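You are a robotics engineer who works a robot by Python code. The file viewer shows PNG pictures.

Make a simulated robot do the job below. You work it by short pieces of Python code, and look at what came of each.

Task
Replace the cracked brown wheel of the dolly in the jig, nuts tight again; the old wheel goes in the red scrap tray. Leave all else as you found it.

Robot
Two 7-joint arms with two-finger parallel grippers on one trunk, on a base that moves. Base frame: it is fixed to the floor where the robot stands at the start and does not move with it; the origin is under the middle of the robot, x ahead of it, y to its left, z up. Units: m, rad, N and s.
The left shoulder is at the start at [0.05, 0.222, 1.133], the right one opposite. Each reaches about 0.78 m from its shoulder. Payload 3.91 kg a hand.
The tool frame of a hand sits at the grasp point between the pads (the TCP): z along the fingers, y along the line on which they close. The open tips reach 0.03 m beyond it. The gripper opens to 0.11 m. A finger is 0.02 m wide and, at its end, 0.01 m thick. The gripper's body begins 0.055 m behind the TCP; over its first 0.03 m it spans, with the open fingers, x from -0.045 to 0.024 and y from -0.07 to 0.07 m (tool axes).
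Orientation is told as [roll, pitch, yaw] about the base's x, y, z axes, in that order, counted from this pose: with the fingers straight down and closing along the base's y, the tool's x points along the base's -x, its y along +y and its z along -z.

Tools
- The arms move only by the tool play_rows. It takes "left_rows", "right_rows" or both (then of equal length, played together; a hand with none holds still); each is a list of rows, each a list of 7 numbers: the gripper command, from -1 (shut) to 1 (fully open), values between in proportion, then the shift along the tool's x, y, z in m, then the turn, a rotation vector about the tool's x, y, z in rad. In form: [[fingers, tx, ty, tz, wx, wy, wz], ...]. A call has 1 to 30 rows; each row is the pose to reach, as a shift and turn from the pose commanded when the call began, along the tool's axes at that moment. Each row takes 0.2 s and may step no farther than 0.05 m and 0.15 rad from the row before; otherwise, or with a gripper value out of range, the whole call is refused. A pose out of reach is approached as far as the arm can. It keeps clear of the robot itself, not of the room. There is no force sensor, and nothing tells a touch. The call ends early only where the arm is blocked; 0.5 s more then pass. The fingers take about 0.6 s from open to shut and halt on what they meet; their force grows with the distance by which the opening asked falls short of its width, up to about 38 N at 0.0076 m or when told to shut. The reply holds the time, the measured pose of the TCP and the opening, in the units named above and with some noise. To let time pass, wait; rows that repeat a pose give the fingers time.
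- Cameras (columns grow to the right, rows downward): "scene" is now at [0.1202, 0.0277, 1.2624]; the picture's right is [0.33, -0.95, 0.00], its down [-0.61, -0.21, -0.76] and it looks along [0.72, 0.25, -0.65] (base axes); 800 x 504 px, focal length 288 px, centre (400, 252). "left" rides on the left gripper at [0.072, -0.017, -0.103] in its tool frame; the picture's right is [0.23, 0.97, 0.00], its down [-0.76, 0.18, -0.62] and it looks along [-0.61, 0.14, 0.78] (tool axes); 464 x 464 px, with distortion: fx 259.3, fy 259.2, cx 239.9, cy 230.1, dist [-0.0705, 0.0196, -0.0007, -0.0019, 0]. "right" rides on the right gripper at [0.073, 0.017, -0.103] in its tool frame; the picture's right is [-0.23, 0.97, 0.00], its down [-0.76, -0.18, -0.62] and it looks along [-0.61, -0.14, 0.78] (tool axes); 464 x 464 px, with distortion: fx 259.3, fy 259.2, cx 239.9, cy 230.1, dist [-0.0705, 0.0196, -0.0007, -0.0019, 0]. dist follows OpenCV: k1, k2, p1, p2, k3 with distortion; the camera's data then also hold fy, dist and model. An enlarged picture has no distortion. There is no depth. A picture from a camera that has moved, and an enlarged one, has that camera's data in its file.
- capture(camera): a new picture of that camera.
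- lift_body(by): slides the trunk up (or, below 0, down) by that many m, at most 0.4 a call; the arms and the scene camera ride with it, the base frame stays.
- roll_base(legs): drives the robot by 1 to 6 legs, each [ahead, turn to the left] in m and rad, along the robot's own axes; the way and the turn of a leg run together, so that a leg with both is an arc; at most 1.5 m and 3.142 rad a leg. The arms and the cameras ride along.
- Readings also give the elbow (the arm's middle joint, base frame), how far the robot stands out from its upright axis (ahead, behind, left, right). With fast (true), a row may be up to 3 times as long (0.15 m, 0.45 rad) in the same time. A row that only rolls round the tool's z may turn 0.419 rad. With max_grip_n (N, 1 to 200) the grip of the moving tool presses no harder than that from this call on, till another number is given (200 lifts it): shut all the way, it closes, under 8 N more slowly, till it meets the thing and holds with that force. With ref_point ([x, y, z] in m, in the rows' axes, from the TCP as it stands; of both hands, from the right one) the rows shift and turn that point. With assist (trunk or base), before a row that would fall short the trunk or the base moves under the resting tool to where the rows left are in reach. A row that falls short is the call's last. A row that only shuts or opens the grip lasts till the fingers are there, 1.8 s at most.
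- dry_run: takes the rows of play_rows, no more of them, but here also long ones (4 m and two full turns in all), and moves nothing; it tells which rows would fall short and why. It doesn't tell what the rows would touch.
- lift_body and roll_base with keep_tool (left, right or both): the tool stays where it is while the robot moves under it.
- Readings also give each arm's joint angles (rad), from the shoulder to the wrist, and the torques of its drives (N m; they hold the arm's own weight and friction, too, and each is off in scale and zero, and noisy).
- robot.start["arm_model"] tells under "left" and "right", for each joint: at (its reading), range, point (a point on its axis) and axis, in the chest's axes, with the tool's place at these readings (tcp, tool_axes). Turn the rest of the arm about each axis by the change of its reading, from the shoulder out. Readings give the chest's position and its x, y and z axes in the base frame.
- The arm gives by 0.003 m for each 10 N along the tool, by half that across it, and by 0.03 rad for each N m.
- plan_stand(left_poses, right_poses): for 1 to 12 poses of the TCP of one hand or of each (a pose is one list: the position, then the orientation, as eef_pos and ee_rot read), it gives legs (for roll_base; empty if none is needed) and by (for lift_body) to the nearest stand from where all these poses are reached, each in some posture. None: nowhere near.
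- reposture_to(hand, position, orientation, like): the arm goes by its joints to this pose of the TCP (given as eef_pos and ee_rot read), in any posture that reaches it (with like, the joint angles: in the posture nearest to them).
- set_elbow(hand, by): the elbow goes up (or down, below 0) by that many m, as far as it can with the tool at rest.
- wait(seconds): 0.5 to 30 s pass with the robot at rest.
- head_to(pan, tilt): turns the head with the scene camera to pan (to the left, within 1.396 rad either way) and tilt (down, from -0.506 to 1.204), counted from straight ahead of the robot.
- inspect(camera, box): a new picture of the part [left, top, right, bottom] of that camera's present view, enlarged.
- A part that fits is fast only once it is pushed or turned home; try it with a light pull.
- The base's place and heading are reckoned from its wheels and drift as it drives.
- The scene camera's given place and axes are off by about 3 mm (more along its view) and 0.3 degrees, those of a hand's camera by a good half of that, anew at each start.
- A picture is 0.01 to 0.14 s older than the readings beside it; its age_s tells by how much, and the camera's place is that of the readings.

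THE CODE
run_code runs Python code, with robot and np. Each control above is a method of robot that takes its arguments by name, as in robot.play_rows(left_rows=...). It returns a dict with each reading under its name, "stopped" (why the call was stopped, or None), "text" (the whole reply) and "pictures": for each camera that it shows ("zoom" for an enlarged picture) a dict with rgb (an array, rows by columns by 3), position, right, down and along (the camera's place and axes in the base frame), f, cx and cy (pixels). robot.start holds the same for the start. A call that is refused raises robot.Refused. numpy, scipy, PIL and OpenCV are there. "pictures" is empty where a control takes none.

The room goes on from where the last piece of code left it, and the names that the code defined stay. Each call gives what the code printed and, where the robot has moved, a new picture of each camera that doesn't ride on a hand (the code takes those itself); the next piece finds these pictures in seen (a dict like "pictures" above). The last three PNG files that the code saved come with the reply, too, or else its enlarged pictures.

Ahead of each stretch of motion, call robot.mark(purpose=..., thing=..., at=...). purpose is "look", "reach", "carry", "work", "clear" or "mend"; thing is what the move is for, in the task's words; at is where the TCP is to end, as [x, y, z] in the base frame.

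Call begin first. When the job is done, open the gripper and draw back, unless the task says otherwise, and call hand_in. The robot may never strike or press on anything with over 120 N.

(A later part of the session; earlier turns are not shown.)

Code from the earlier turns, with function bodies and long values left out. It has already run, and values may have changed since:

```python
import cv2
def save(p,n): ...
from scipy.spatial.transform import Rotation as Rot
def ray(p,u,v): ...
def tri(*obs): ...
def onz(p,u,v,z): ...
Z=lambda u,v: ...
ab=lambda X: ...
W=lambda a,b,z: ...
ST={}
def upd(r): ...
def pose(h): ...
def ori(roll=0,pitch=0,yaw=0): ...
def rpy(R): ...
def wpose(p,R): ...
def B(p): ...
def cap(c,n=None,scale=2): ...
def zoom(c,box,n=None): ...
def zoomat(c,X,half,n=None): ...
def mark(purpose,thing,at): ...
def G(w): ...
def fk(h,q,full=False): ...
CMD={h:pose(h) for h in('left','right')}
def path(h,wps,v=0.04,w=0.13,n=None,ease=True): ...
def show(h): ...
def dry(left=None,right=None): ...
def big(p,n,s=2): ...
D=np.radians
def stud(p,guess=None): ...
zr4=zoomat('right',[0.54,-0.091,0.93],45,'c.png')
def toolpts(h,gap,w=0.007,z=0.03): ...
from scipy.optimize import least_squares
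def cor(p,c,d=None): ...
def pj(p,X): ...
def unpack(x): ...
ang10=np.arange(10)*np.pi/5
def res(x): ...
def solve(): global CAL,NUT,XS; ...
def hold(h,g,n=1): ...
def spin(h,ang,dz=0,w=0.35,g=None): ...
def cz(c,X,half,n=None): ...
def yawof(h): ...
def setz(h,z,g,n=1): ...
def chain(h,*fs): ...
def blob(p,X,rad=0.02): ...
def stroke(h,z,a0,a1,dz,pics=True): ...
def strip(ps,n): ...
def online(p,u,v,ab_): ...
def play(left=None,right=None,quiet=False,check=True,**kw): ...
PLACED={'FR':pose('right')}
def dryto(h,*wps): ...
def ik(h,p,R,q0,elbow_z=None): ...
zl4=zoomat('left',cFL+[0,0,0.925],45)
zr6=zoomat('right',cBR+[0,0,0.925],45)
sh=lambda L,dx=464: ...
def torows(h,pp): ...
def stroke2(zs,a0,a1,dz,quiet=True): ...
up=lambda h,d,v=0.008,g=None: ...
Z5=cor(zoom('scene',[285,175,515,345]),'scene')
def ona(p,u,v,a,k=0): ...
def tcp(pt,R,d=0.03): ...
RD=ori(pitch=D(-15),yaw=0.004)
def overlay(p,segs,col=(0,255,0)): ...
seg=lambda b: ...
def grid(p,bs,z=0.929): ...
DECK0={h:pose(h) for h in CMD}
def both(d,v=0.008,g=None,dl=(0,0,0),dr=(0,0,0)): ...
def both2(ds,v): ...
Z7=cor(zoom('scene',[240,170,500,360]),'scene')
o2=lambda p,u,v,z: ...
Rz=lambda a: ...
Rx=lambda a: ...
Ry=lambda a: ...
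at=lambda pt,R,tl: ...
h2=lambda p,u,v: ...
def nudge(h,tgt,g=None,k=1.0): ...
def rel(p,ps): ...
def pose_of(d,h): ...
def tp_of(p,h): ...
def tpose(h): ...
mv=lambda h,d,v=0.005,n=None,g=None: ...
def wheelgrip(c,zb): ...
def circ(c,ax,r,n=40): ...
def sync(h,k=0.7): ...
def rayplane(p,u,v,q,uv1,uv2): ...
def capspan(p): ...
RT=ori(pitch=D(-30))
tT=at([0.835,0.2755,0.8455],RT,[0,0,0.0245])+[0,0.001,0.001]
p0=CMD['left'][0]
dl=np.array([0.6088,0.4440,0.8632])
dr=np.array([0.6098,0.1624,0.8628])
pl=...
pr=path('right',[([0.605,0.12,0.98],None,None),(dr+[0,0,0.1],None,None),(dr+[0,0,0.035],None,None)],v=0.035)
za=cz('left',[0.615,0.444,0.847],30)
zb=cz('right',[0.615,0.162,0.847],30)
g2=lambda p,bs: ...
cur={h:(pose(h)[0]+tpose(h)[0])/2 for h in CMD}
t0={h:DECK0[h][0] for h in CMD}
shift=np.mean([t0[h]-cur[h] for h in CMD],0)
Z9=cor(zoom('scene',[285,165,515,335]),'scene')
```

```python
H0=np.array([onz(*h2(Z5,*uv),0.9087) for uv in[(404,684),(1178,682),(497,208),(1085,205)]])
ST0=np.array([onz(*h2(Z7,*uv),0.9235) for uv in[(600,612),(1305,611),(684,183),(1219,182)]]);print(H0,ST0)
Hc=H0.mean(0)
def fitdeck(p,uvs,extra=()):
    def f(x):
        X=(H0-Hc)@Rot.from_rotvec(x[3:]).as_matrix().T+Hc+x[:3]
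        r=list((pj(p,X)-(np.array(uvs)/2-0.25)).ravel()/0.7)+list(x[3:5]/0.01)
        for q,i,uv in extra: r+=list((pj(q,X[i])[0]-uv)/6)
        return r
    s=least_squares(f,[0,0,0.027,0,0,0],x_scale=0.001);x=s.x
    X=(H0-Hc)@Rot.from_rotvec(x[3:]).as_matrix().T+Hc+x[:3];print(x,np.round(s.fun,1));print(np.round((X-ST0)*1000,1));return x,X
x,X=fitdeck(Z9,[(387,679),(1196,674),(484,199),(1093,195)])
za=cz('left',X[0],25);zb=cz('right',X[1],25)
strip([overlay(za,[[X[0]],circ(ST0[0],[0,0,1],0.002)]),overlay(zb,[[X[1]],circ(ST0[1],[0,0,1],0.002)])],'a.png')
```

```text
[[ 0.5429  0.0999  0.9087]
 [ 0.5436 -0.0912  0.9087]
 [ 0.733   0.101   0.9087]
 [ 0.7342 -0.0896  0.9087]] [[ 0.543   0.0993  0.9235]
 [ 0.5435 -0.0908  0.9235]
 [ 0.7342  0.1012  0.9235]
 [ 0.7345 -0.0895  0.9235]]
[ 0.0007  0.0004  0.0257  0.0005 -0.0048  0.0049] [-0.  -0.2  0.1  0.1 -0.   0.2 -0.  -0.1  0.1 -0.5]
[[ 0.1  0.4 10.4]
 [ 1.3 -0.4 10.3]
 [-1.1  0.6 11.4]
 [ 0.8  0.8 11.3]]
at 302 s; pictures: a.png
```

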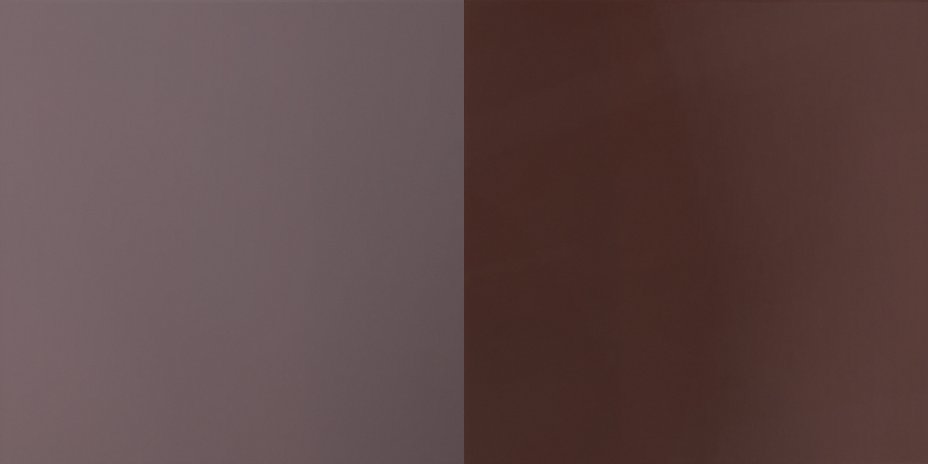

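```python
A=both(np.array([-0.0002,-0.0004,-0.002]),0.003,dl=(0.0005,0.0005,-0.0005),dr=(-0.0005,-0.0003,0.0005))
pl=chain('left',lambda:A['left'],lambda:up('left',-0.011,0.003));pr=chain('right',lambda:A['right'],lambda:up('right',-0.011,0.003))
play(left=pl,right=pr)
Z10=cor(zoom('scene',[285,170,515,340]),'scene');big(Z10,'b.png')
```

```text
left t=303.2 p=[0.6308 0.1434 0.9587] rpy=[-0.003 -0.258  0.002] err(mm)=[-0.1 -2.1  0.4] rerr=[-0.003  0.004 -0.003] gap=0.0076
   q=[1.408, 0.714, -1.335, 1.916, 1.26, -1.63, 1.157] tau=[12.24, 0.02, 6.89, 0.61, -0.36, 0.49, -0.02]
right t=303.2 p=[ 0.6305 -0.136   0.9599] rpy=[-0.006 -0.262  0.004] err(mm)=[-0.4  1.2  1. ] rerr=[-0.006 -0.    -0.002] gap=0.0075
   q=[1.642, 0.695, -1.616, 1.908, -1.768, 1.468, -1.915] tau=[13.01, -0.73, 7.04, -0.3, -0.23, -0.67, 0.1]
at 303 s; pictures: scene, b.png
```

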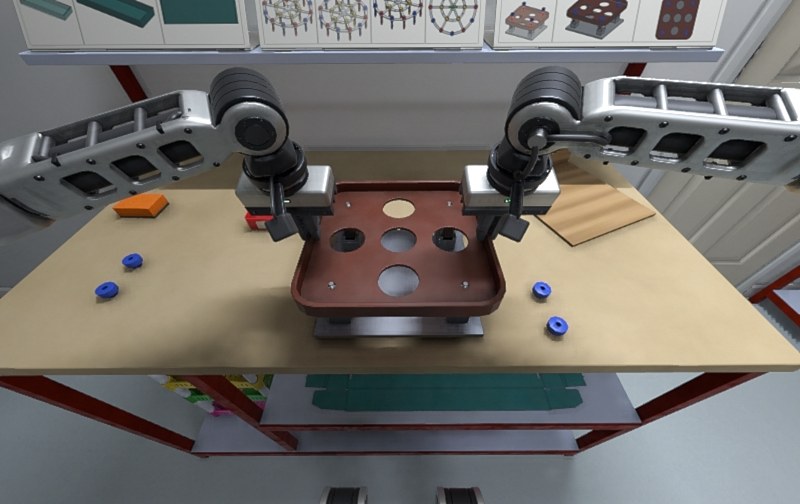

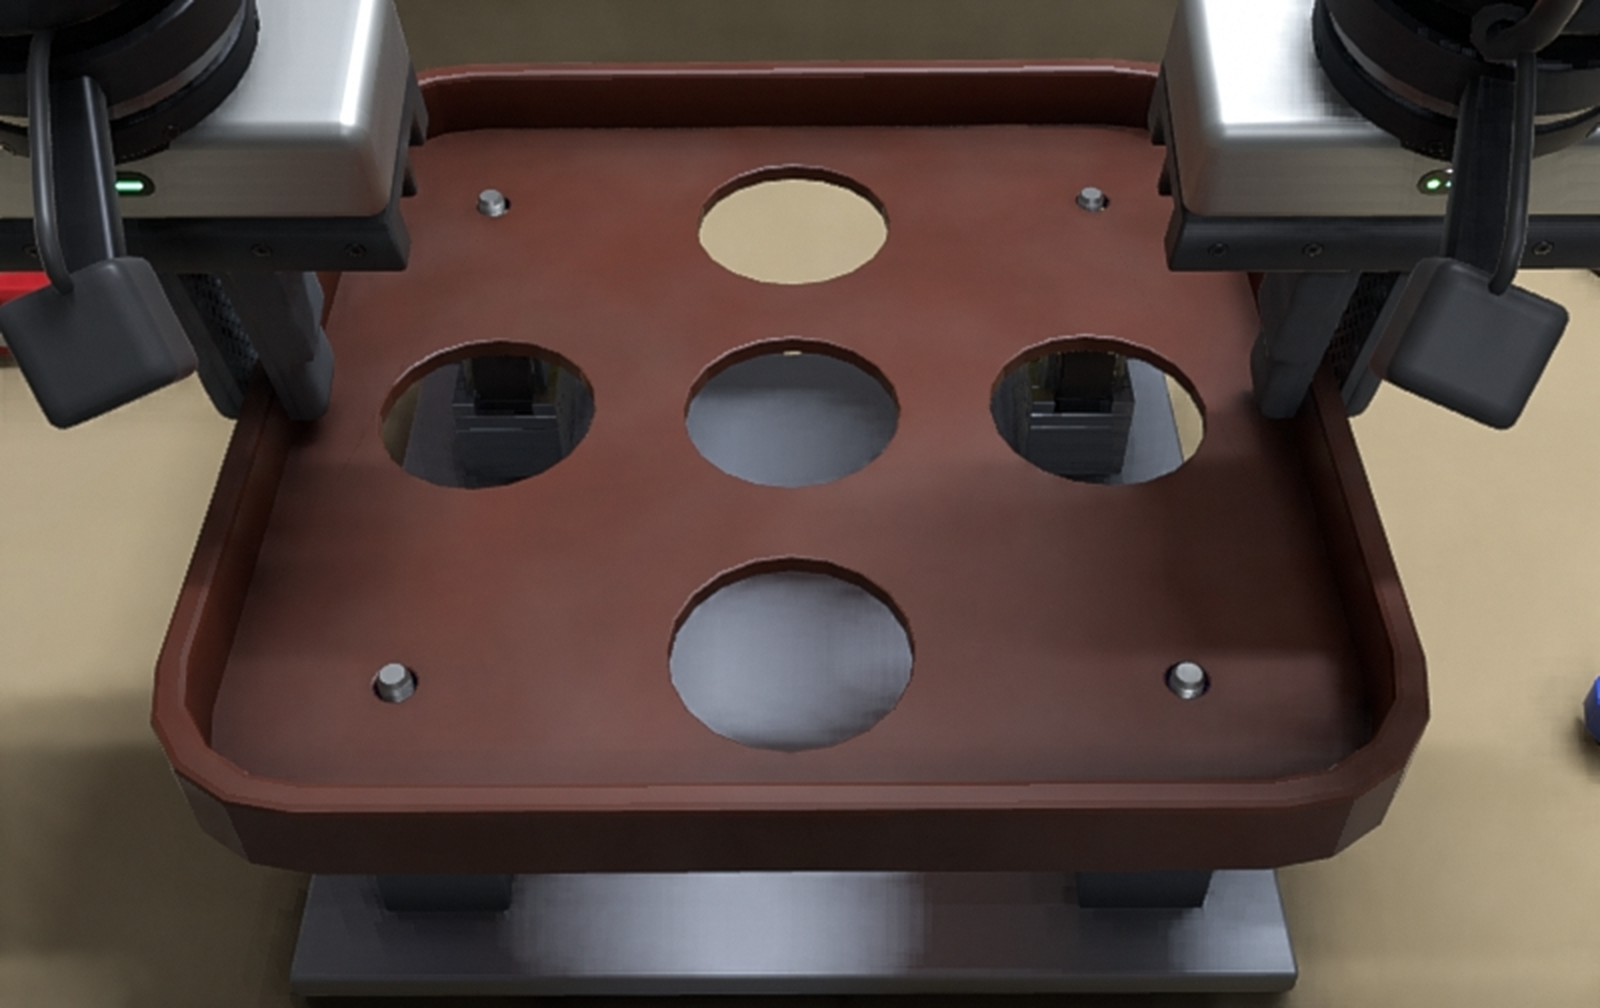

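```python
play(**both(np.array([0,0.0002,-0.0152]),0.004))
Z11=cor(zoom('scene',[285,175,515,345],'b.png'),'scene')
```

```text
left t=304.5 p=[0.6304 0.1454 0.9454] rpy=[ 0.004 -0.26   0.001] err(mm)=[-0.6 -0.4  2.3] rerr=[ 0.004  0.002 -0.002] gap=0.0076
   q=[1.386, 0.714, -1.349, 1.915, 1.23, -1.613, 1.159] tau=[9.5, -0.22, 4.85, -0.19, -0.14, 0.47, -0.01]
right t=304.5 p=[ 0.6293 -0.136   0.945 ] rpy=[-0.    -0.265  0.001] err(mm)=[-1.7  0.9  1.3] rerr=[ 0.    -0.003 -0.003] gap=0.0075
   q=[1.613, 0.696, -1.63, 1.908, -1.799, 1.438, -1.909] tau=[12.0, -1.08, 6.31, -0.6, -0.09, -0.56, -0.01]
at 305 s; pictures: scene, b.png
```

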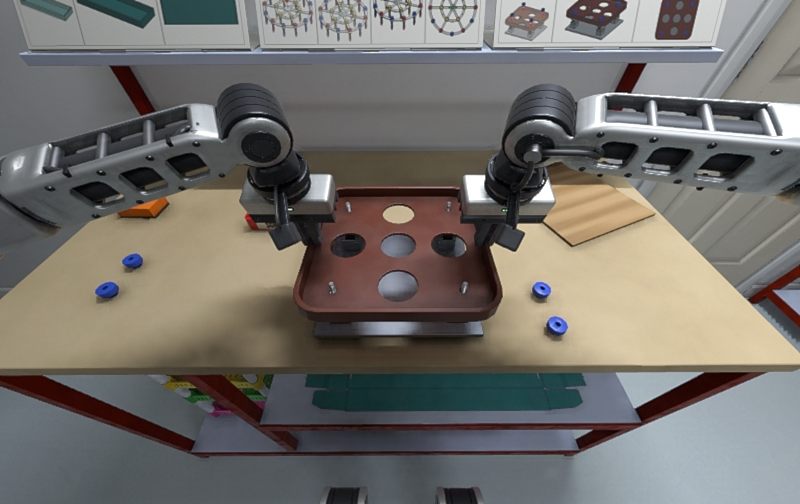

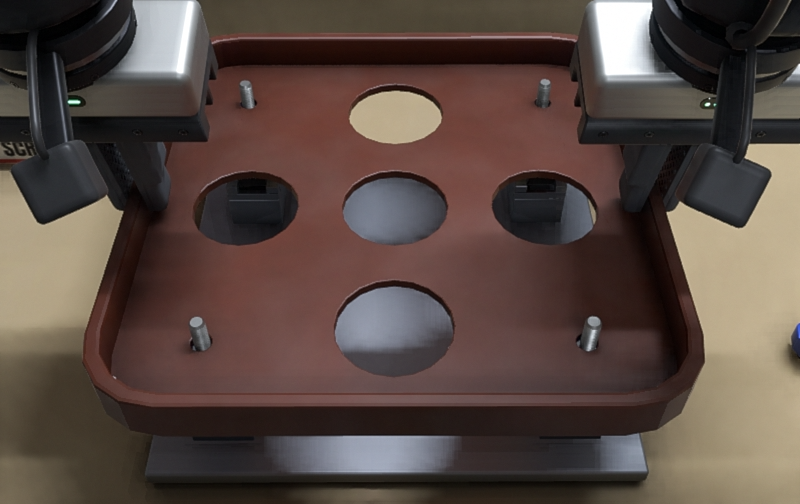

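```python
mark('clear','deck of the dolly',CMD['left'][0]+[0,0,0.045])
play(left=setz('left',0.9448,G(0.024)),right=setz('right',0.9445,G(0.024)),quiet=True)
for h in CMD: sync(h,0.5)
R0_=ori()
nl=np.r_[PLACED['FL'][0][:2],0];nr=np.r_[PLACED['BR'][0][:2],0]
mark('reach','front-left and back-right blue nuts',nl+[0,0,0.857])
pl=path('left',[(CMD['left'][0]+[0,0,0.035],None,None),([0.62,0.22,0.985],None,None),(nl+[0,-0.02,0.93],R0_,G(0.045)),(nl+[0,0,0.89],None,None)],v=0.045)
pr=path('right',[(CMD['right'][0]+[0,0,0.035],None,None),([0.615,-0.22,0.975],ori(pitch=D(-7)),None),(nr+[0,0,0.93],R0_,G(0.045)),(nr+[0,0,0.89],None,None)],v=0.045,n=len(pl))
play(left=pl,right=pr)
def nuttop(p,z):
    """centre and phase of a nut from its silhouette (head 11 mm high, top at z)"""
    im=p['rgb'].astype(int);m=((im[...,2]>im[...,0]*1.35+8)&(im[...,2]>im[...,1]*1.2+5)).astype(np.uint8)
    m=cv2.morphologyEx(m,cv2.MORPH_OPEN,np.ones((3,3),np.uint8))
    n,lab,st,cen=cv2.connectedComponentsWithStats(m);k=1+np.argmax(st[1:,4])
    pts=cv2.convexHull(np.argwhere(lab==k)[:,::-1].astype(np.int32))[:,0].astype(float)
    t=np.linspace(0,2*np.pi,72,endpoint=False);Dn=np.c_[np.cos(t),np.sin(t)];sup=(pts@Dn.T).max(0)+0.5
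    c0=onz(p,*cen[k],z-0.005)
    def model(x):
        V=np.c_[x[0]+0.01495*np.cos(ang10+x[2]),x[1]+0.01495*np.sin(ang10+x[2]),np.full(10,x[3])]
        return np.r_[V,V-[0,0,HH]]
    best=None
    for ph in(0,0.2,0.4):
        s=least_squares(lambda x:np.r_[(pj(p,model(x))@Dn.T).max(0)-sup,(x[3]-z)/0.0002],[c0[0],c0[1],ph,z],x_scale=[.001,.001,.1,.001],loss='soft_l1')
        if best is None or s.cost<best.cost: best=s
    x=best.x;V=model(x);return x,best.cost,overlay(p,[np.r_[V[:10],V[:1]],np.r_[V[10:],V[10:11]]])
HH=0.011
for nm,p in(('zl4',cor(zl4,'left')),('zr6',cor(zr6,'right')),('zr4',cor(zr4,'right'))): print(nm,nuttop(p,0.9272)[:2])
xl,cl,ol=nuttop(cz('left',nl+[0,0,0.835],45),0.840);xr,cr,orr=nuttop(cz('right',nr+[0,0,0.835],45),0.840)
print(xl,cl,xr,cr);strip([ol,orr],'a.png');print({h:tpose(h)[0]-CMD[h][0] for h in CMD})
C38=cz('scene',[0.835,0.2755,0.84],32,'c.png')
```

```text
sync left [-1.  -0.2 -0.7] [ 0.005   0.0012 -0.0006]
sync right [-0.5  0.4 -0.4] [-0.0011  0.0084 -0.0017]
left t=308.3 p=[0.6008 0.5261 0.8891] rpy=[0.004 0.003 0.003] err(mm)=[ 0.8  1.4 -0.9] rerr=[0.004 0.003 0.003] gap=0.0448
   q=[1.241, 1.3, -1.325, 1.299, 1.504, -1.48, -0.007] tau=[9.48, 4.0, 6.1, 0.2, 0.0, -0.08, 0.01]
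right t=308.3 p=[ 0.5997 -0.2517  0.8896] rpy=[-0.001 -0.002 -0.003] err(mm)=[-0.6 -2.1 -0.4] rerr=[-0.001 -0.002 -0.003] gap=0.0446
   q=[1.497, 0.979, -1.655, 1.854, -1.653, 1.442, -2.257] tau=[11.58, 1.15, 6.18, 0.23, 0.07, -0.02, 0.0]
zl4 (array([0.5448, 0.0986, 0.3192, 0.9294]), np.float64(31.342991546950422))
zr6 (array([ 0.7345, -0.09  ,  0.3275,  0.9279]), np.float64(69.20804196511004))
zr4 (array([ 0.545 , -0.0913,  0.3298,  0.9294]), np.float64(59.88618189159304))
[ 0.602   0.5254 -0.0306  0.839 ] 50.15826458898195 [ 0.6    -0.2491  0.4072  0.8377] 113.10968224270059
{'left': array([ 0.0016,  0.0018, -0.0014]), 'right': array([-0.0015, -0.001 , -0.001 ])}
at 308 s; pictures: scene, a.png, c.png
```

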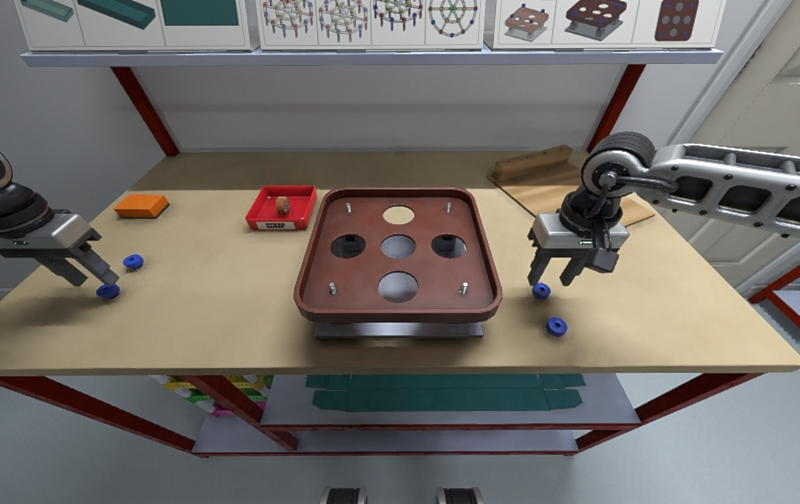

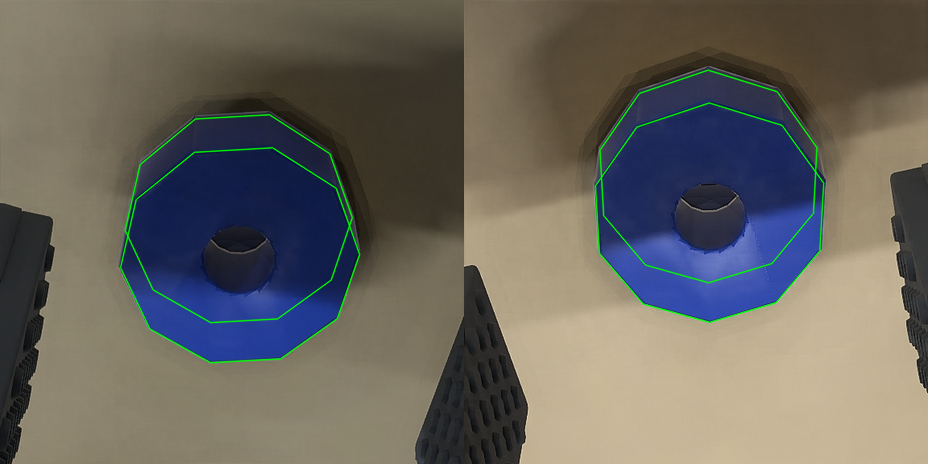

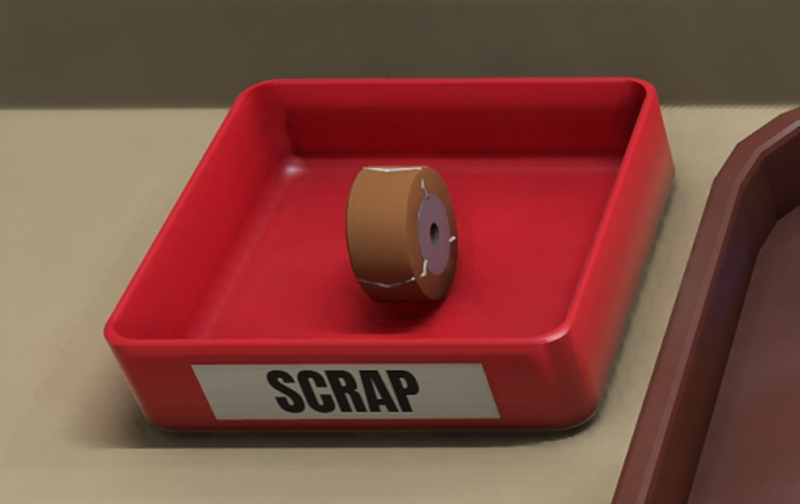

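```python
def nuttop(p,z):
    im=p['rgb'].astype(int);m=((im[...,2]>im[...,0]*1.2+4)&(im[...,2]>im[...,1]*1.12+3)).astype(np.uint8)
    m=cv2.morphologyEx(m,cv2.MORPH_OPEN,np.ones((5,5),np.uint8))
    n,lab,st,cen=cv2.connectedComponentsWithStats(m);k=1+np.argmax(st[1:,4])
    pts=cv2.convexHull(np.argwhere(lab==k)[:,::-1].astype(np.int32))[:,0].astype(float)
    t=np.linspace(0,2*np.pi,72,endpoint=False);Dn=np.c_[np.cos(t),np.sin(t)];sup=(pts@Dn.T).max(0)+0.5
    c0=onz(p,*cen[k],z-0.005)
    def model(x):
        V=np.c_[x[0]+x[3]*np.cos(ang10+x[2]),x[1]+x[3]*np.sin(ang10+x[2]),np.full(10,z)]
        return np.r_[V,V-[0,0,HH]]
    best=None
    for ph in(0,0.2,0.4):
        s=least_squares(lambda x:(pj(p,model(x))@Dn.T).max(0)-sup,[c0[0],c0[1],ph,0.015],x_scale=[.001,.001,.1,.001],loss='soft_l1')
        if best is None or s.cost<best.cost: best=s
    x=best.x;V=model(x);return x,best.cost,overlay(p,[np.r_[V[:10],V[:1]],np.r_[V[10:],V[10:11]]])
HH=0.012
for nm,p in(('zl4',cor(zl4,'left')),('zr6',cor(zr6,'right'))): print(nm,nuttop(p,0.9272)[:2])
tg={}
for h,n0 in(('left',nl),('right',nr)):
    x,cst,o=nuttop(cz(h,n0+[0,0,0.835],45),0.840);e=tpose(h)[0]-CMD[h][0];print(h,x,cst,e)
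    tg[h]=np.r_[x[:2]-0.7*e[:2],0.8575]
print(tg)
play(left=path('left',[(tg['left'],None,G(0.04))],v=0.013),right=path('right',[(tg['right'],None,G(0.04))],v=0.013))
play(left=hold('left',-1),right=hold('right',-1))
nin={h:zoom(h,[185,125,295,235]) for h in CMD}
def axisov(h,p,zs=(0.018,)):
    P,R=tp_of(p,h);return overlay(cor(p,h),[circ(P+R[:,2]*z,R[:,2],0.004) for z in zs])
strip([axisov(h,nin[h]) for h in CMD],'a.png')
```

```text
zl4 (array([0.5438, 0.0993, 0.3195, 0.0151]), np.float64(13.474615377425769))
zr6 (array([ 0.7341, -0.0898,  0.322 ,  0.015 ]), np.float64(41.85171580377506))
left [ 0.6016  0.5253 -0.0319  0.0148] 12.96007846797486 [ 0.0016  0.0018 -0.0014]
right [ 0.599  -0.2489 -0.2203  0.0147] 28.447327227634382 [-0.0015 -0.001  -0.001 ]
{'left': array([0.6005, 0.524 , 0.8575]), 'right': array([ 0.6   , -0.2482,  0.8575])}
left t=309.5 p=[0.5997 0.5242 0.8575] rpy=[0.004 0.001 0.003] err(mm)=[-0.8  0.2  0. ] rerr=[0.004 0.001 0.003] gap=0.0408
   q=[1.176, 1.281, -1.34, 1.279, 1.504, -1.4, -0.007] tau=[9.37, 4.05, 5.96, -0.15, 0.03, -0.1, -0.05]
right t=309.5 p=[ 0.6005 -0.248   0.8593] rpy=[-0.001 -0.002 -0.003] err(mm)=[0.5 0.2 1.8] rerr=[-0.001 -0.002 -0.003] gap=0.0406
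   q=[1.435, 0.955, -1.677, 1.824, -1.705, 1.379, -2.251] tau=[11.96, 1.39, 5.95, 0.0, 0.0, -0.11, 0.03]
left t=310.0 p=[0.5997 0.5242 0.8575] rpy=[0.004 0.001 0.003] err(mm)=[-0.8  0.2  0. ] rerr=[0.004 0.001 0.003] gap=0.0289
   q=[1.176, 1.281, -1.339, 1.279, 1.504, -1.4, -0.007] tau=[8.92, 4.13, 5.95, -0.02, 0.04, -0.02, -0.04]
right t=310.0 p=[ 0.6006 -0.2481  0.8593] rpy=[-0.001 -0.002 -0.003] err(mm)=[0.6 0.1 1.8] rerr=[-0.001 -0.002 -0.003] gap=0.0268
   q=[1.435, 0.955, -1.677, 1.824, -1.705, 1.379, -2.251] tau=[11.2, 0.42, 6.24, -0.27, -0.02, -0.14, -0.02]
at 310 s; pictures: scene, a.png
```

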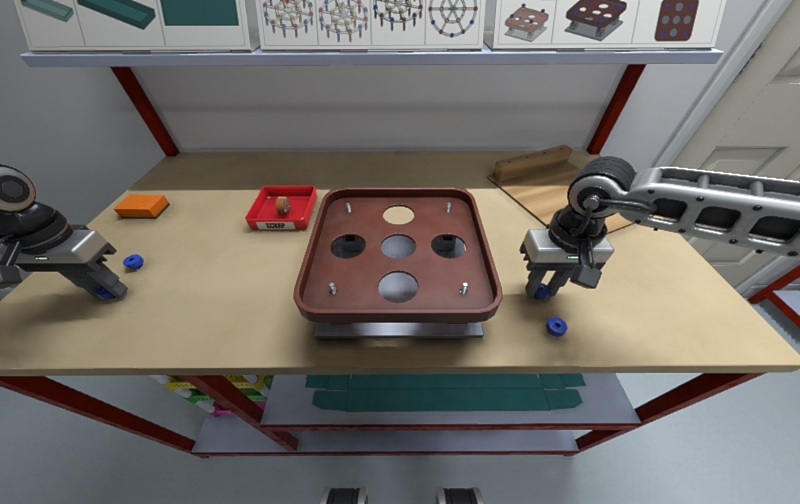

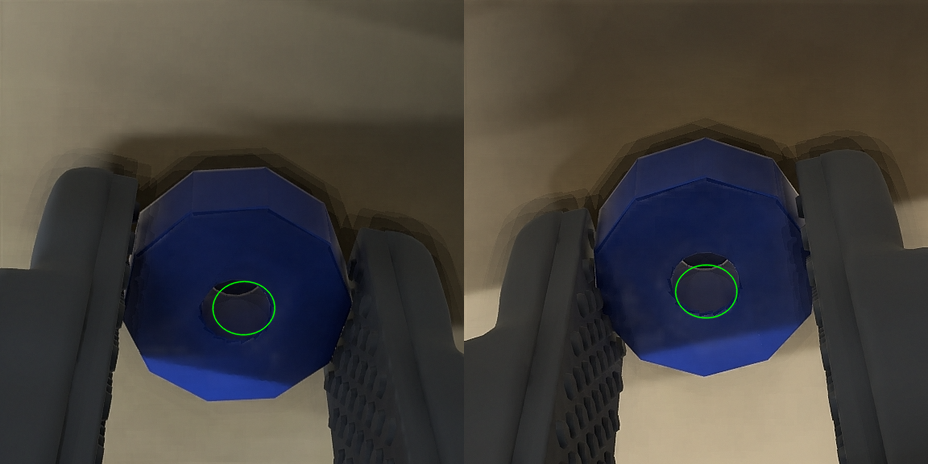

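```python
sL=np.r_[NUT['FL'][:2],0];sR=np.r_[NUT['BR'][:2],0]
mark('carry','front-left and back-right blue nuts',sL+[0,0,0.95])
pl=path('left',[(CMD['left'][0]+[0,0,0.03],None,None),([0.575,0.3,0.98],ori(yaw=D(35)),None),(sL+[0,0.02,1.0],ori(yaw=D(75)),None),(sL+[0,0,0.998],ori(yaw=D(80)),None)],v=0.045)
pr=path('right',[(CMD['right'][0]+[0,0,0.03],None,None),([0.63,-0.23,0.985],ori(yaw=D(10)),None),(sR+[0,0,0.998],ori(yaw=D(27)),None)],v=0.045,n=len(pl))
play(left=pl,right=pr)
sv={h:cz(h,s_+[0,0,0.92],25) for h,s_ in(('left',sL),('right',sR))}
strip([overlay(sv[h],[[s_+[0,0,0.9235]],circ(s_+[0,0,0.9087],[0,0,1],0.0048)]) for h,s_ in(('left',sL),('right',sR))],'a.png')
print({h:tpose(h)[0]-CMD[h][0] for h in CMD})
```

```text
left t=313.3 p=[0.5426 0.0977 0.9975] rpy=[-0.003 -0.002  1.393] err(mm)=[-1.5 -1.8 -0.5] rerr=[ 0.001 -0.003 -0.003] gap=0.0289
   q=[1.557, 0.602, -1.368, 2.004, 1.639, -1.754, 2.798] tau=[11.12, 0.49, 6.37, -0.41, 0.13, 0.1, -0.08]
right t=313.3 p=[ 0.7346 -0.0906  0.996 ] rpy=[0.    0.001 0.468] err(mm)=[ 0.3 -0.7 -2. ] rerr=[-0.     0.001 -0.003] gap=0.0268
   q=[1.67, 0.236, -1.564, 0.993, -1.508, 1.649, -2.85] tau=[16.9, 0.82, 5.26, -0.73, -0.08, -0.2, 0.07]
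{'left': array([ 0.0004, -0.0016,  0.0002]), 'right': array([-0.0006,  0.0005, -0.0013])}
at 313 s; pictures: scene, a.png
```

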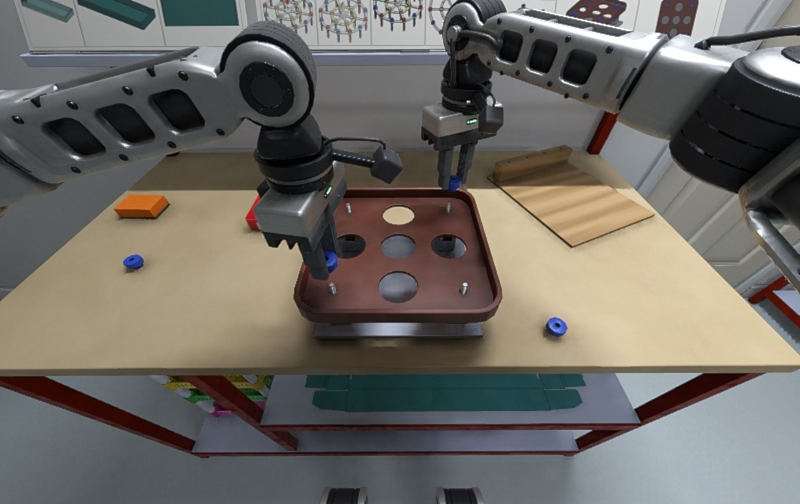

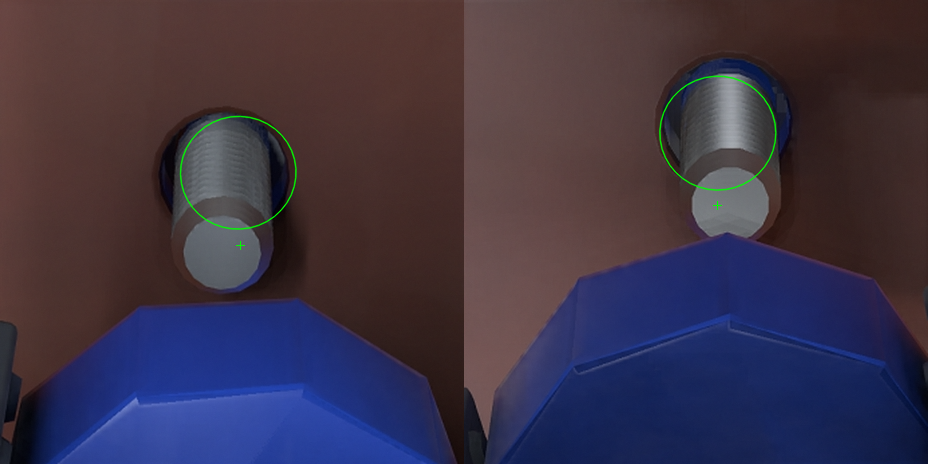

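```python
def incam(p,X): 
    M=np.stack([p['right'],p['down'],p['along']],1);return M.T@(X-p['position'])
def fromcam(p,x):
    M=np.stack([p['right'],p['down'],p['along']],1);return p['position']+M@x
NC={}
for h,uv in(('left',(236,312)),('right',(705-464,285))):
    p=cor(nin[h],h);NC[h]=incam(p,onz(p,*uv,0.840))
dd={}
for h,uv in(('left',(222,253)),('right',(730-464,204))):
    stip=onz(sv[h],*uv,0.9235);nc=fromcam(sv[h],NC[h]);dd[h]=stip-nc;print(h,stip,nc,dd[h])
def down(h,ztop):  # shift that brings the nut's top to ztop, on the stud's axis
    return np.r_[dd[h][:2],dd[h][2]+ztop-0.9235]
P0={h:CMD[h][0].copy() for h in CMD}
play(**{h:path(h,[(P0[h]+down(h,0.955),None,None),(P0[h]+down(h,0.9455),None,None)],v=0.012) for h in CMD})
sv2={h:cz(h,s_+[0,0,0.93],45) for h,s_ in(('left',sL),('right',sR))}
for h in CMD: print(h,fromcam(sv2[h],NC[h]))
strip([overlay(sv2[h],[circ(np.r_[fromcam(sv2[h],NC[h])[:2],0.9095],[0,0,1],0.003)]) for h in CMD],'a.png')
```

```text
left [0.5454 0.1002 0.9235] [0.5455 0.0978 0.9814] [-0.      0.0024 -0.0579]
right [ 0.7339 -0.089   0.9235] [ 0.7324 -0.0899  0.9793] [ 0.0015  0.0009 -0.0558]
left t=314.6 p=[0.5435 0.1003 0.9627] rpy=[-0.001  0.003  1.393] err(mm)=[-0.5 -1.6  0.6] rerr=[-0.003 -0.    -0.003] gap=0.0289
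   q=[1.485, 0.627, -1.41, 2.021, 1.555, -1.696, 2.78] tau=[11.07, 0.32, 5.79, -0.01, -0.07, 0.12, 0.0]
right t=314.6 p=[ 0.7364 -0.089   0.9637] rpy=[ 0.    -0.001  0.466] err(mm)=[ 0.6  0.1 -0.5] rerr=[ 0.    -0.001 -0.005] gap=0.0268
   q=[1.616, 0.234, -1.583, 0.997, -1.534, 1.592, -2.847] tau=[15.66, 0.23, 5.15, -1.26, -0.02, -0.16, -0.01]
left [0.5459 0.1018 0.9454]
right [ 0.7357 -0.089   0.9448]
at 315 s; pictures: scene, a.png
```

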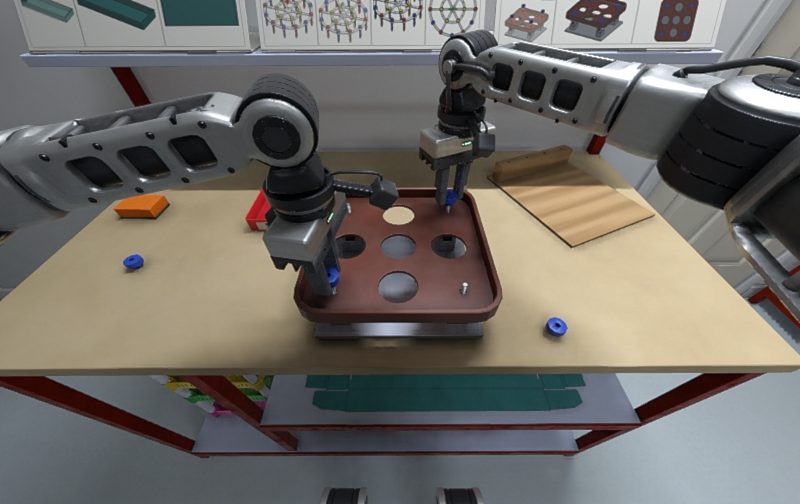

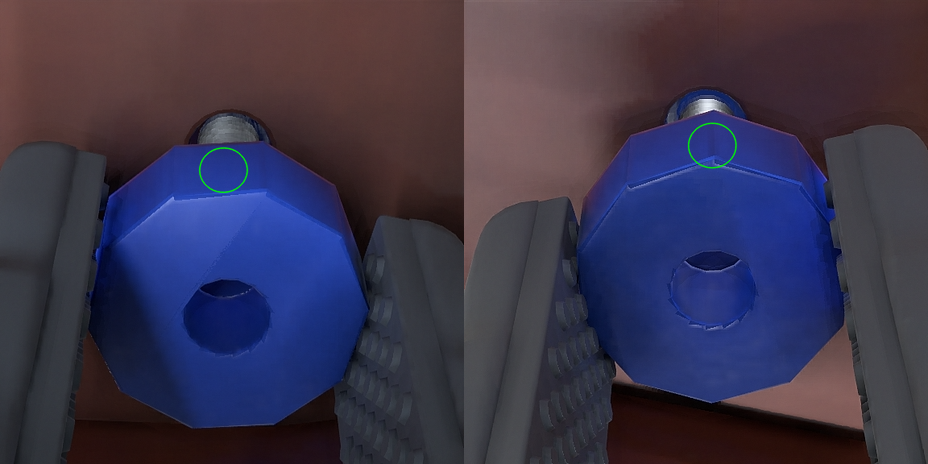

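```python
for h,uvh,uvs,top in(('left',(226,172),(222,253),(231,110)),('right',(726-464,117),(730-464,204),(706-464,87))):
    hc=onz(sv[h],*uvh,0.9087);st_=onz(sv[h],*uvs,0.9235)
    tp1=onz(sv[h],uvh[0],{'left':106,'right':52}[h],0.9087);tp2=onz(sv2[h],*top,0.9087)
    stn=st_[:2]+(tp2-tp1)[:2];nc=fromcam(sv2[h],NC[h]);dd[h]=np.r_[stn-nc[:2],0.9235-nc[2]];print(h,np.linalg.norm(tp1-hc),tp2-tp1,dd[h])
```

```text
left 0.005520401662129201 [0.     0.0003 0.    ] [-0.0005 -0.0013 -0.0219]
right 0.005337530458657453 [ 0.0012 -0.0006  0.    ] [-0.0005 -0.0006 -0.0213]
at 315 s; pictures: none, as the robot has not moved
```

```python
dd['left'][:2]=[-0.0005,-0.0012];dd['right'][:2]=[-0.0009,-0.0004]
P0={h:CMD[h][0].copy() for h in CMD}
play(**{h:path(h,[(P0[h]+down(h,0.9445),None,None),(P0[h]+down(h,0.9300),None,None)],v=0.003) for h in CMD})
def look(zt=0.928,half=40):
    ps={h:cz(h,np.r_[CMD[h][0][:2],zt],half) for h in ACT}
    for h in ACT: print(h,'nut top',fromcam(ps[h],NC[h]) if h in NC else None)
    return ps
ACT=['left','right']
v1=look();strip(v1.values(),'a.png')
```

```text
left t=316.3 p=[0.5438 0.0998 0.9511] rpy=[-0.003  0.003  1.393] err(mm)=[ 0.3 -0.9  4.4] rerr=[-0.003 -0.002 -0.003] gap=0.0289
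   q=[1.461, 0.625, -1.426, 2.023, 1.524, -1.677, 2.782] tau=[7.77, 1.09, 3.19, -0.09, -0.1, -0.17, -0.09]
right t=316.3 p=[ 0.7338 -0.0901  0.9527] rpy=[-0.002 -0.006  0.466] err(mm)=[-1.  -0.6  3.3] rerr=[ 0.001 -0.006 -0.005] gap=0.0268
   q=[1.595, 0.243, -1.59, 1.011, -1.545, 1.569, -2.84] tau=[13.43, -0.17, 3.7, -0.07, 0.05, -0.16, 0.02]
left nut top [0.545  0.1001 0.9338]
right nut top [ 0.7326 -0.0894  0.9352]
at 316 s; pictures: scene, a.png
```

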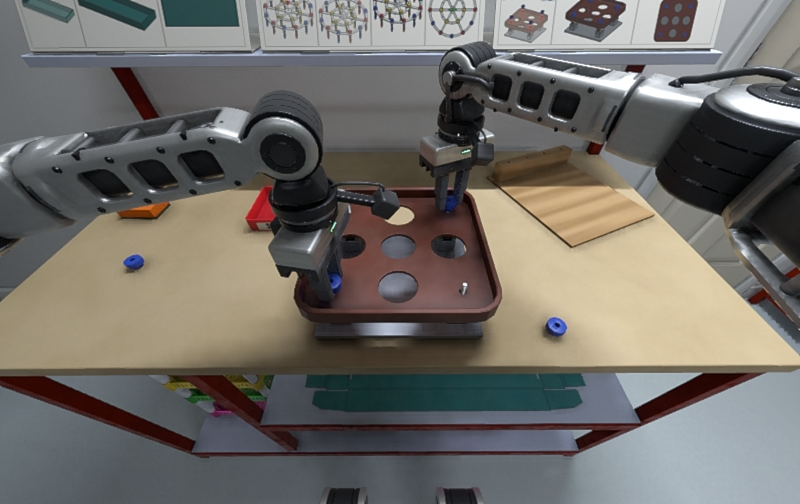

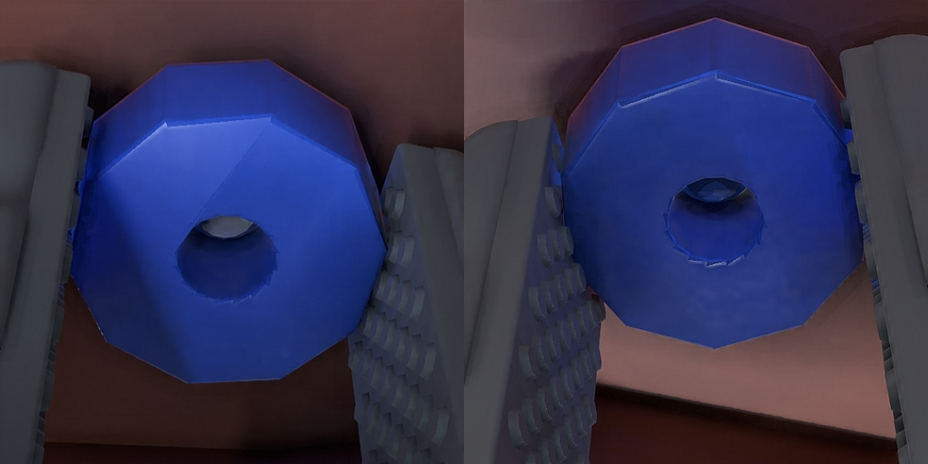

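```python
mark('work','front-left and back-right blue nuts',sL+[0,0,0.946])
play(left=spin('left',D(-322),dz=0.0007,w=0.36),right=spin('right',D(-322),dz=0.0003,w=0.36))
v2=look();strip(v2.values(),'a.png')
```

```text
left t=320.4 p=[0.5432 0.1002 0.9494] rpy=[0.006 0.003 2.061] err(mm)=[-0.3 -0.5  2. ] rerr=[-0.005  0.004  0.002] gap=0.0289
   q=[1.489, 0.63, -1.47, 2.021, 1.539, -1.642, -2.836] tau=[10.23, 0.88, 4.59, -0.74, -0.47, -0.36, -0.05]
right t=320.4 p=[ 0.7352 -0.0881  0.9515] rpy=[-0.005 -0.004  1.131] err(mm)=[0.4 1.4 1.8] rerr=[ 0.002 -0.006 -0.003] gap=0.0268
   q=[1.62, 0.243, -1.651, 1.016, -1.496, 1.534, 2.78] tau=[14.47, 0.55, 4.66, -0.43, 0.05, -0.07, 0.07]
left nut top [0.5449 0.1005 0.9321]
right nut top [ 0.7333 -0.09    0.9333]
at 320 s; pictures: scene, a.png
```

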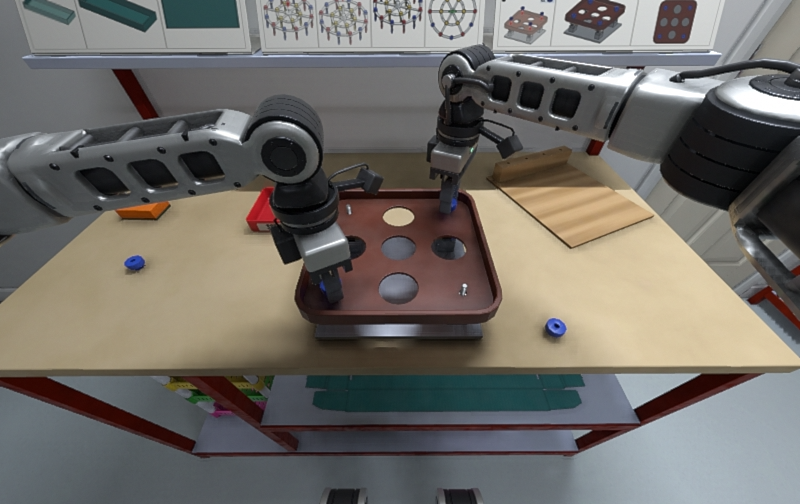

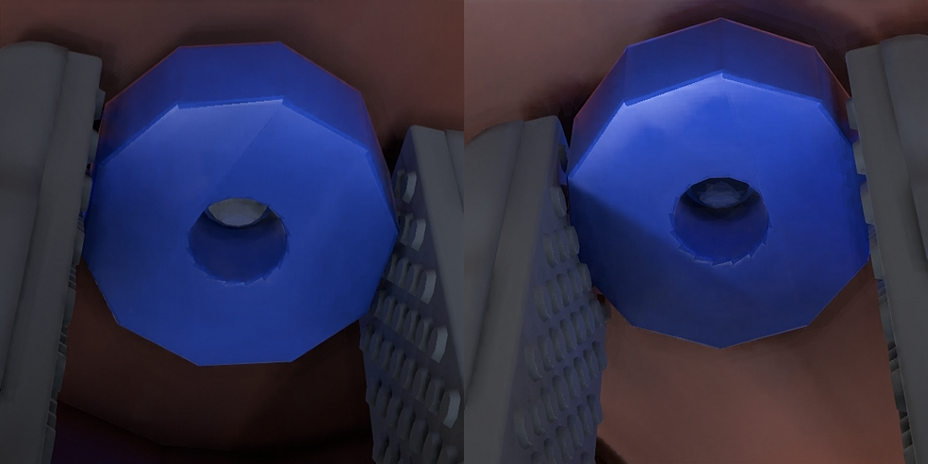

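```python
for i in range(2):
    stroke2({'left':0.949-0.0009*i,'right':0.9492-0.0009*i},D(324),D(-324),-0.001)
v3=look();strip(v3.values(),'a.png')
```

```text
{'left': (np.float64(0.9486), np.float64(-0.0007), np.float64(-0.0001), 0.028, -2.843, -0.08), 'right': (np.float64(0.9504), np.float64(-0.0023), np.float64(-0.0001), 0.0274, 2.77, -0.04)}
{'left': (np.float64(0.9481), np.float64(-0.0004), np.float64(0.0006), 0.0266, -2.836, -0.1), 'right': (np.float64(0.9499), np.float64(-0.0028), np.float64(-0.0002), 0.0285, 2.779, 0.04)}
left nut top [0.5443 0.1    0.9311]
right nut top [ 0.7319 -0.0899  0.9309]
at 337 s; pictures: scene, a.png
```

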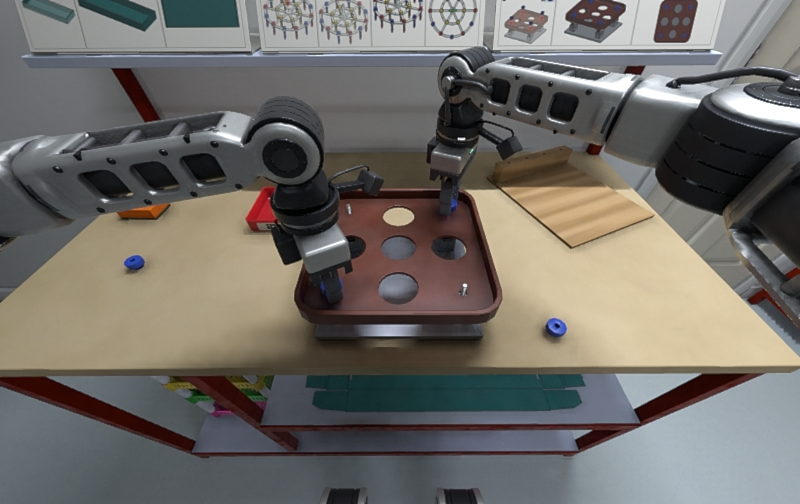

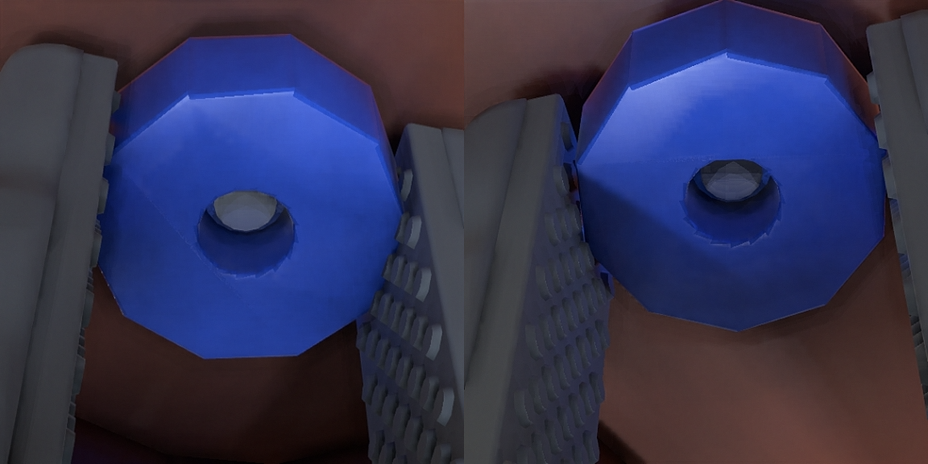

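```python
stroke2({'left':0.9472,'right':0.947},D(324),D(-324),-0.001)
v4=look();strip(v4.values(),'a.png')
def yawerr(h): return Rot.from_matrix(pose(h)[1]@CMD[h][1].T).as_rotvec()[2]
def rep(hs): print({h:(ST[h+'_joint torques'][6],round(yawerr(h),3),ST[h+'_finger_gap'],round(pose(h)[0][2],4),ST[h+'_joint angles'][6]) for h in hs})
zs={'left':0.9464,'right':0.9462}
play(**{h:chain(h,lambda:setz(h,z,G(0.042)),lambda:spin(h,D(288),w=0.405),lambda:hold(h,-1)) for h,z in zs.items()},quiet=True)
play(**{h:spin(h,D(-70),dz=-0.0003,w=0.25) for h in zs},quiet=True);rep(zs)
v5=look();strip(v5.values(),'b.png')
```

```text
{'left': (np.float64(0.947), np.float64(-0.0009), np.float64(-0.0001), 0.0269, -2.836, -0.12), 'right': (np.float64(0.947), np.float64(-0.001), np.float64(0.0), 0.0287, 2.775, 0.03)}
left nut top [0.5451 0.0982 0.9293]
right nut top [ 0.7332 -0.0907  0.9274]
{'left': (-0.07, np.float64(-0.006), 0.0286, np.float64(0.9459), 0.963), 'right': (0.08, np.float64(-0.006), 0.0267, np.float64(0.9462), -1.021)}
left nut top [0.5448 0.0989 0.9299]
right nut top [ 0.7353 -0.0895  0.9287]
at 351 s; pictures: scene, a.png, b.png
```

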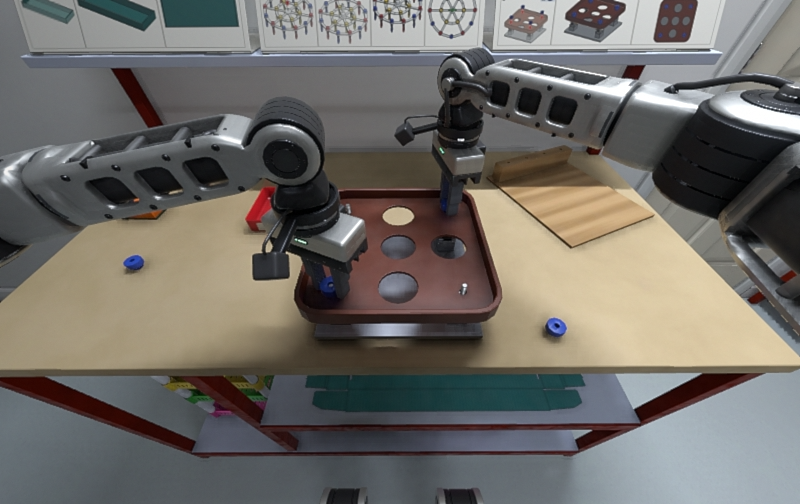

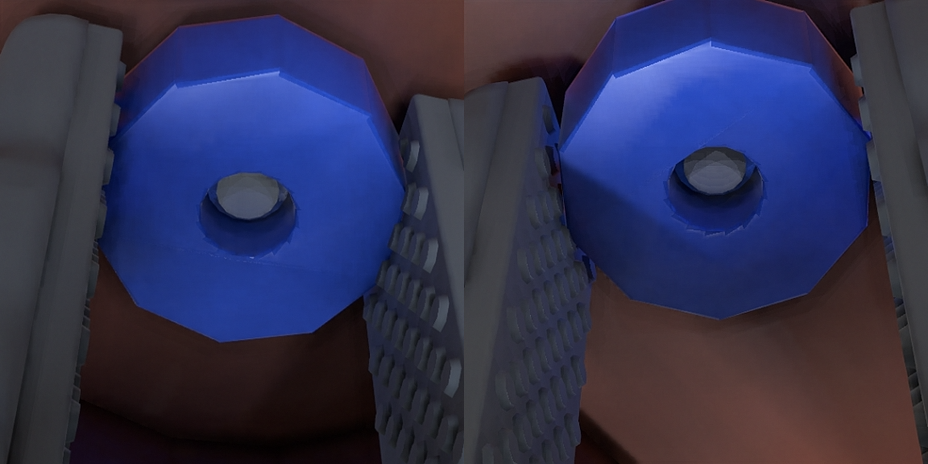

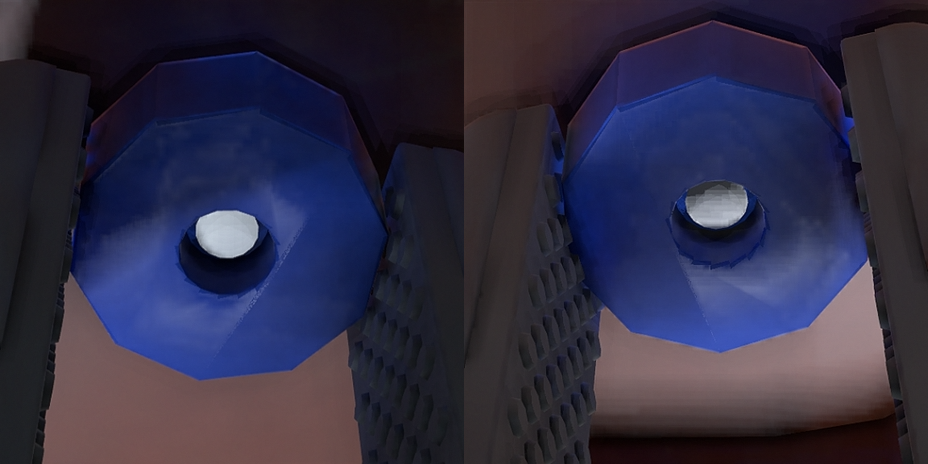

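```python
TOT={'left':1364,'right':1364}
SG={'left':-1,'right':1}   # sign of joint-7 torque when tightening
def tq(h): return SG[h]*ST[h+'_joint torques'][6]
act=['left','right']
for i in range(8):
    play(**{h:[(CMD[h][0],Rz(D(-20))@CMD[h][1],-1)] for h in act},quiet=True)
    for h in act: TOT[h]+=20
    print(TOT,end=' ');rep(act)
    act=[h for h in act if tq(h)<0.25]
    if not act: break
v6=look();strip(v6.values(),'b.png')
```

```text
{'left': 1384, 'right': 1384} {'left': (0.01, np.float64(-0.01), 0.0286, np.float64(0.9459), 0.611), 'right': (0.02, np.float64(-0.001), 0.0267, np.float64(0.9461), -0.674)}
{'left': 1404, 'right': 1404} {'left': (-0.15, np.float64(-0.004), 0.0286, np.float64(0.9466), 0.271), 'right': (0.02, np.float64(0.005), 0.0267, np.float64(0.946), -0.328)}
{'left': 1424, 'right': 1424} {'left': (-0.12, np.float64(-0.007), 0.0286, np.float64(0.9465), -0.08), 'right': (0.06, np.float64(0.0), 0.0267, np.float64(0.9459), 0.023)}
{'left': 1444, 'right': 1444} {'left': (-0.19, np.float64(0.001), 0.0286, np.float64(0.9463), -0.422), 'right': (0.1, np.float64(0.004), 0.0267, np.float64(0.9458), 0.368)}
{'left': 1464, 'right': 1464} {'left': (-0.28, np.float64(0.003), 0.0286, np.float64(0.9463), -0.773), 'right': (0.29, np.float64(0.007), 0.0267, np.float64(0.9459), 0.709)}
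left nut top [0.5429 0.1004 0.9285]
right nut top [ 0.7356 -0.0898  0.9281]
at 355 s; pictures: scene, b.png
```

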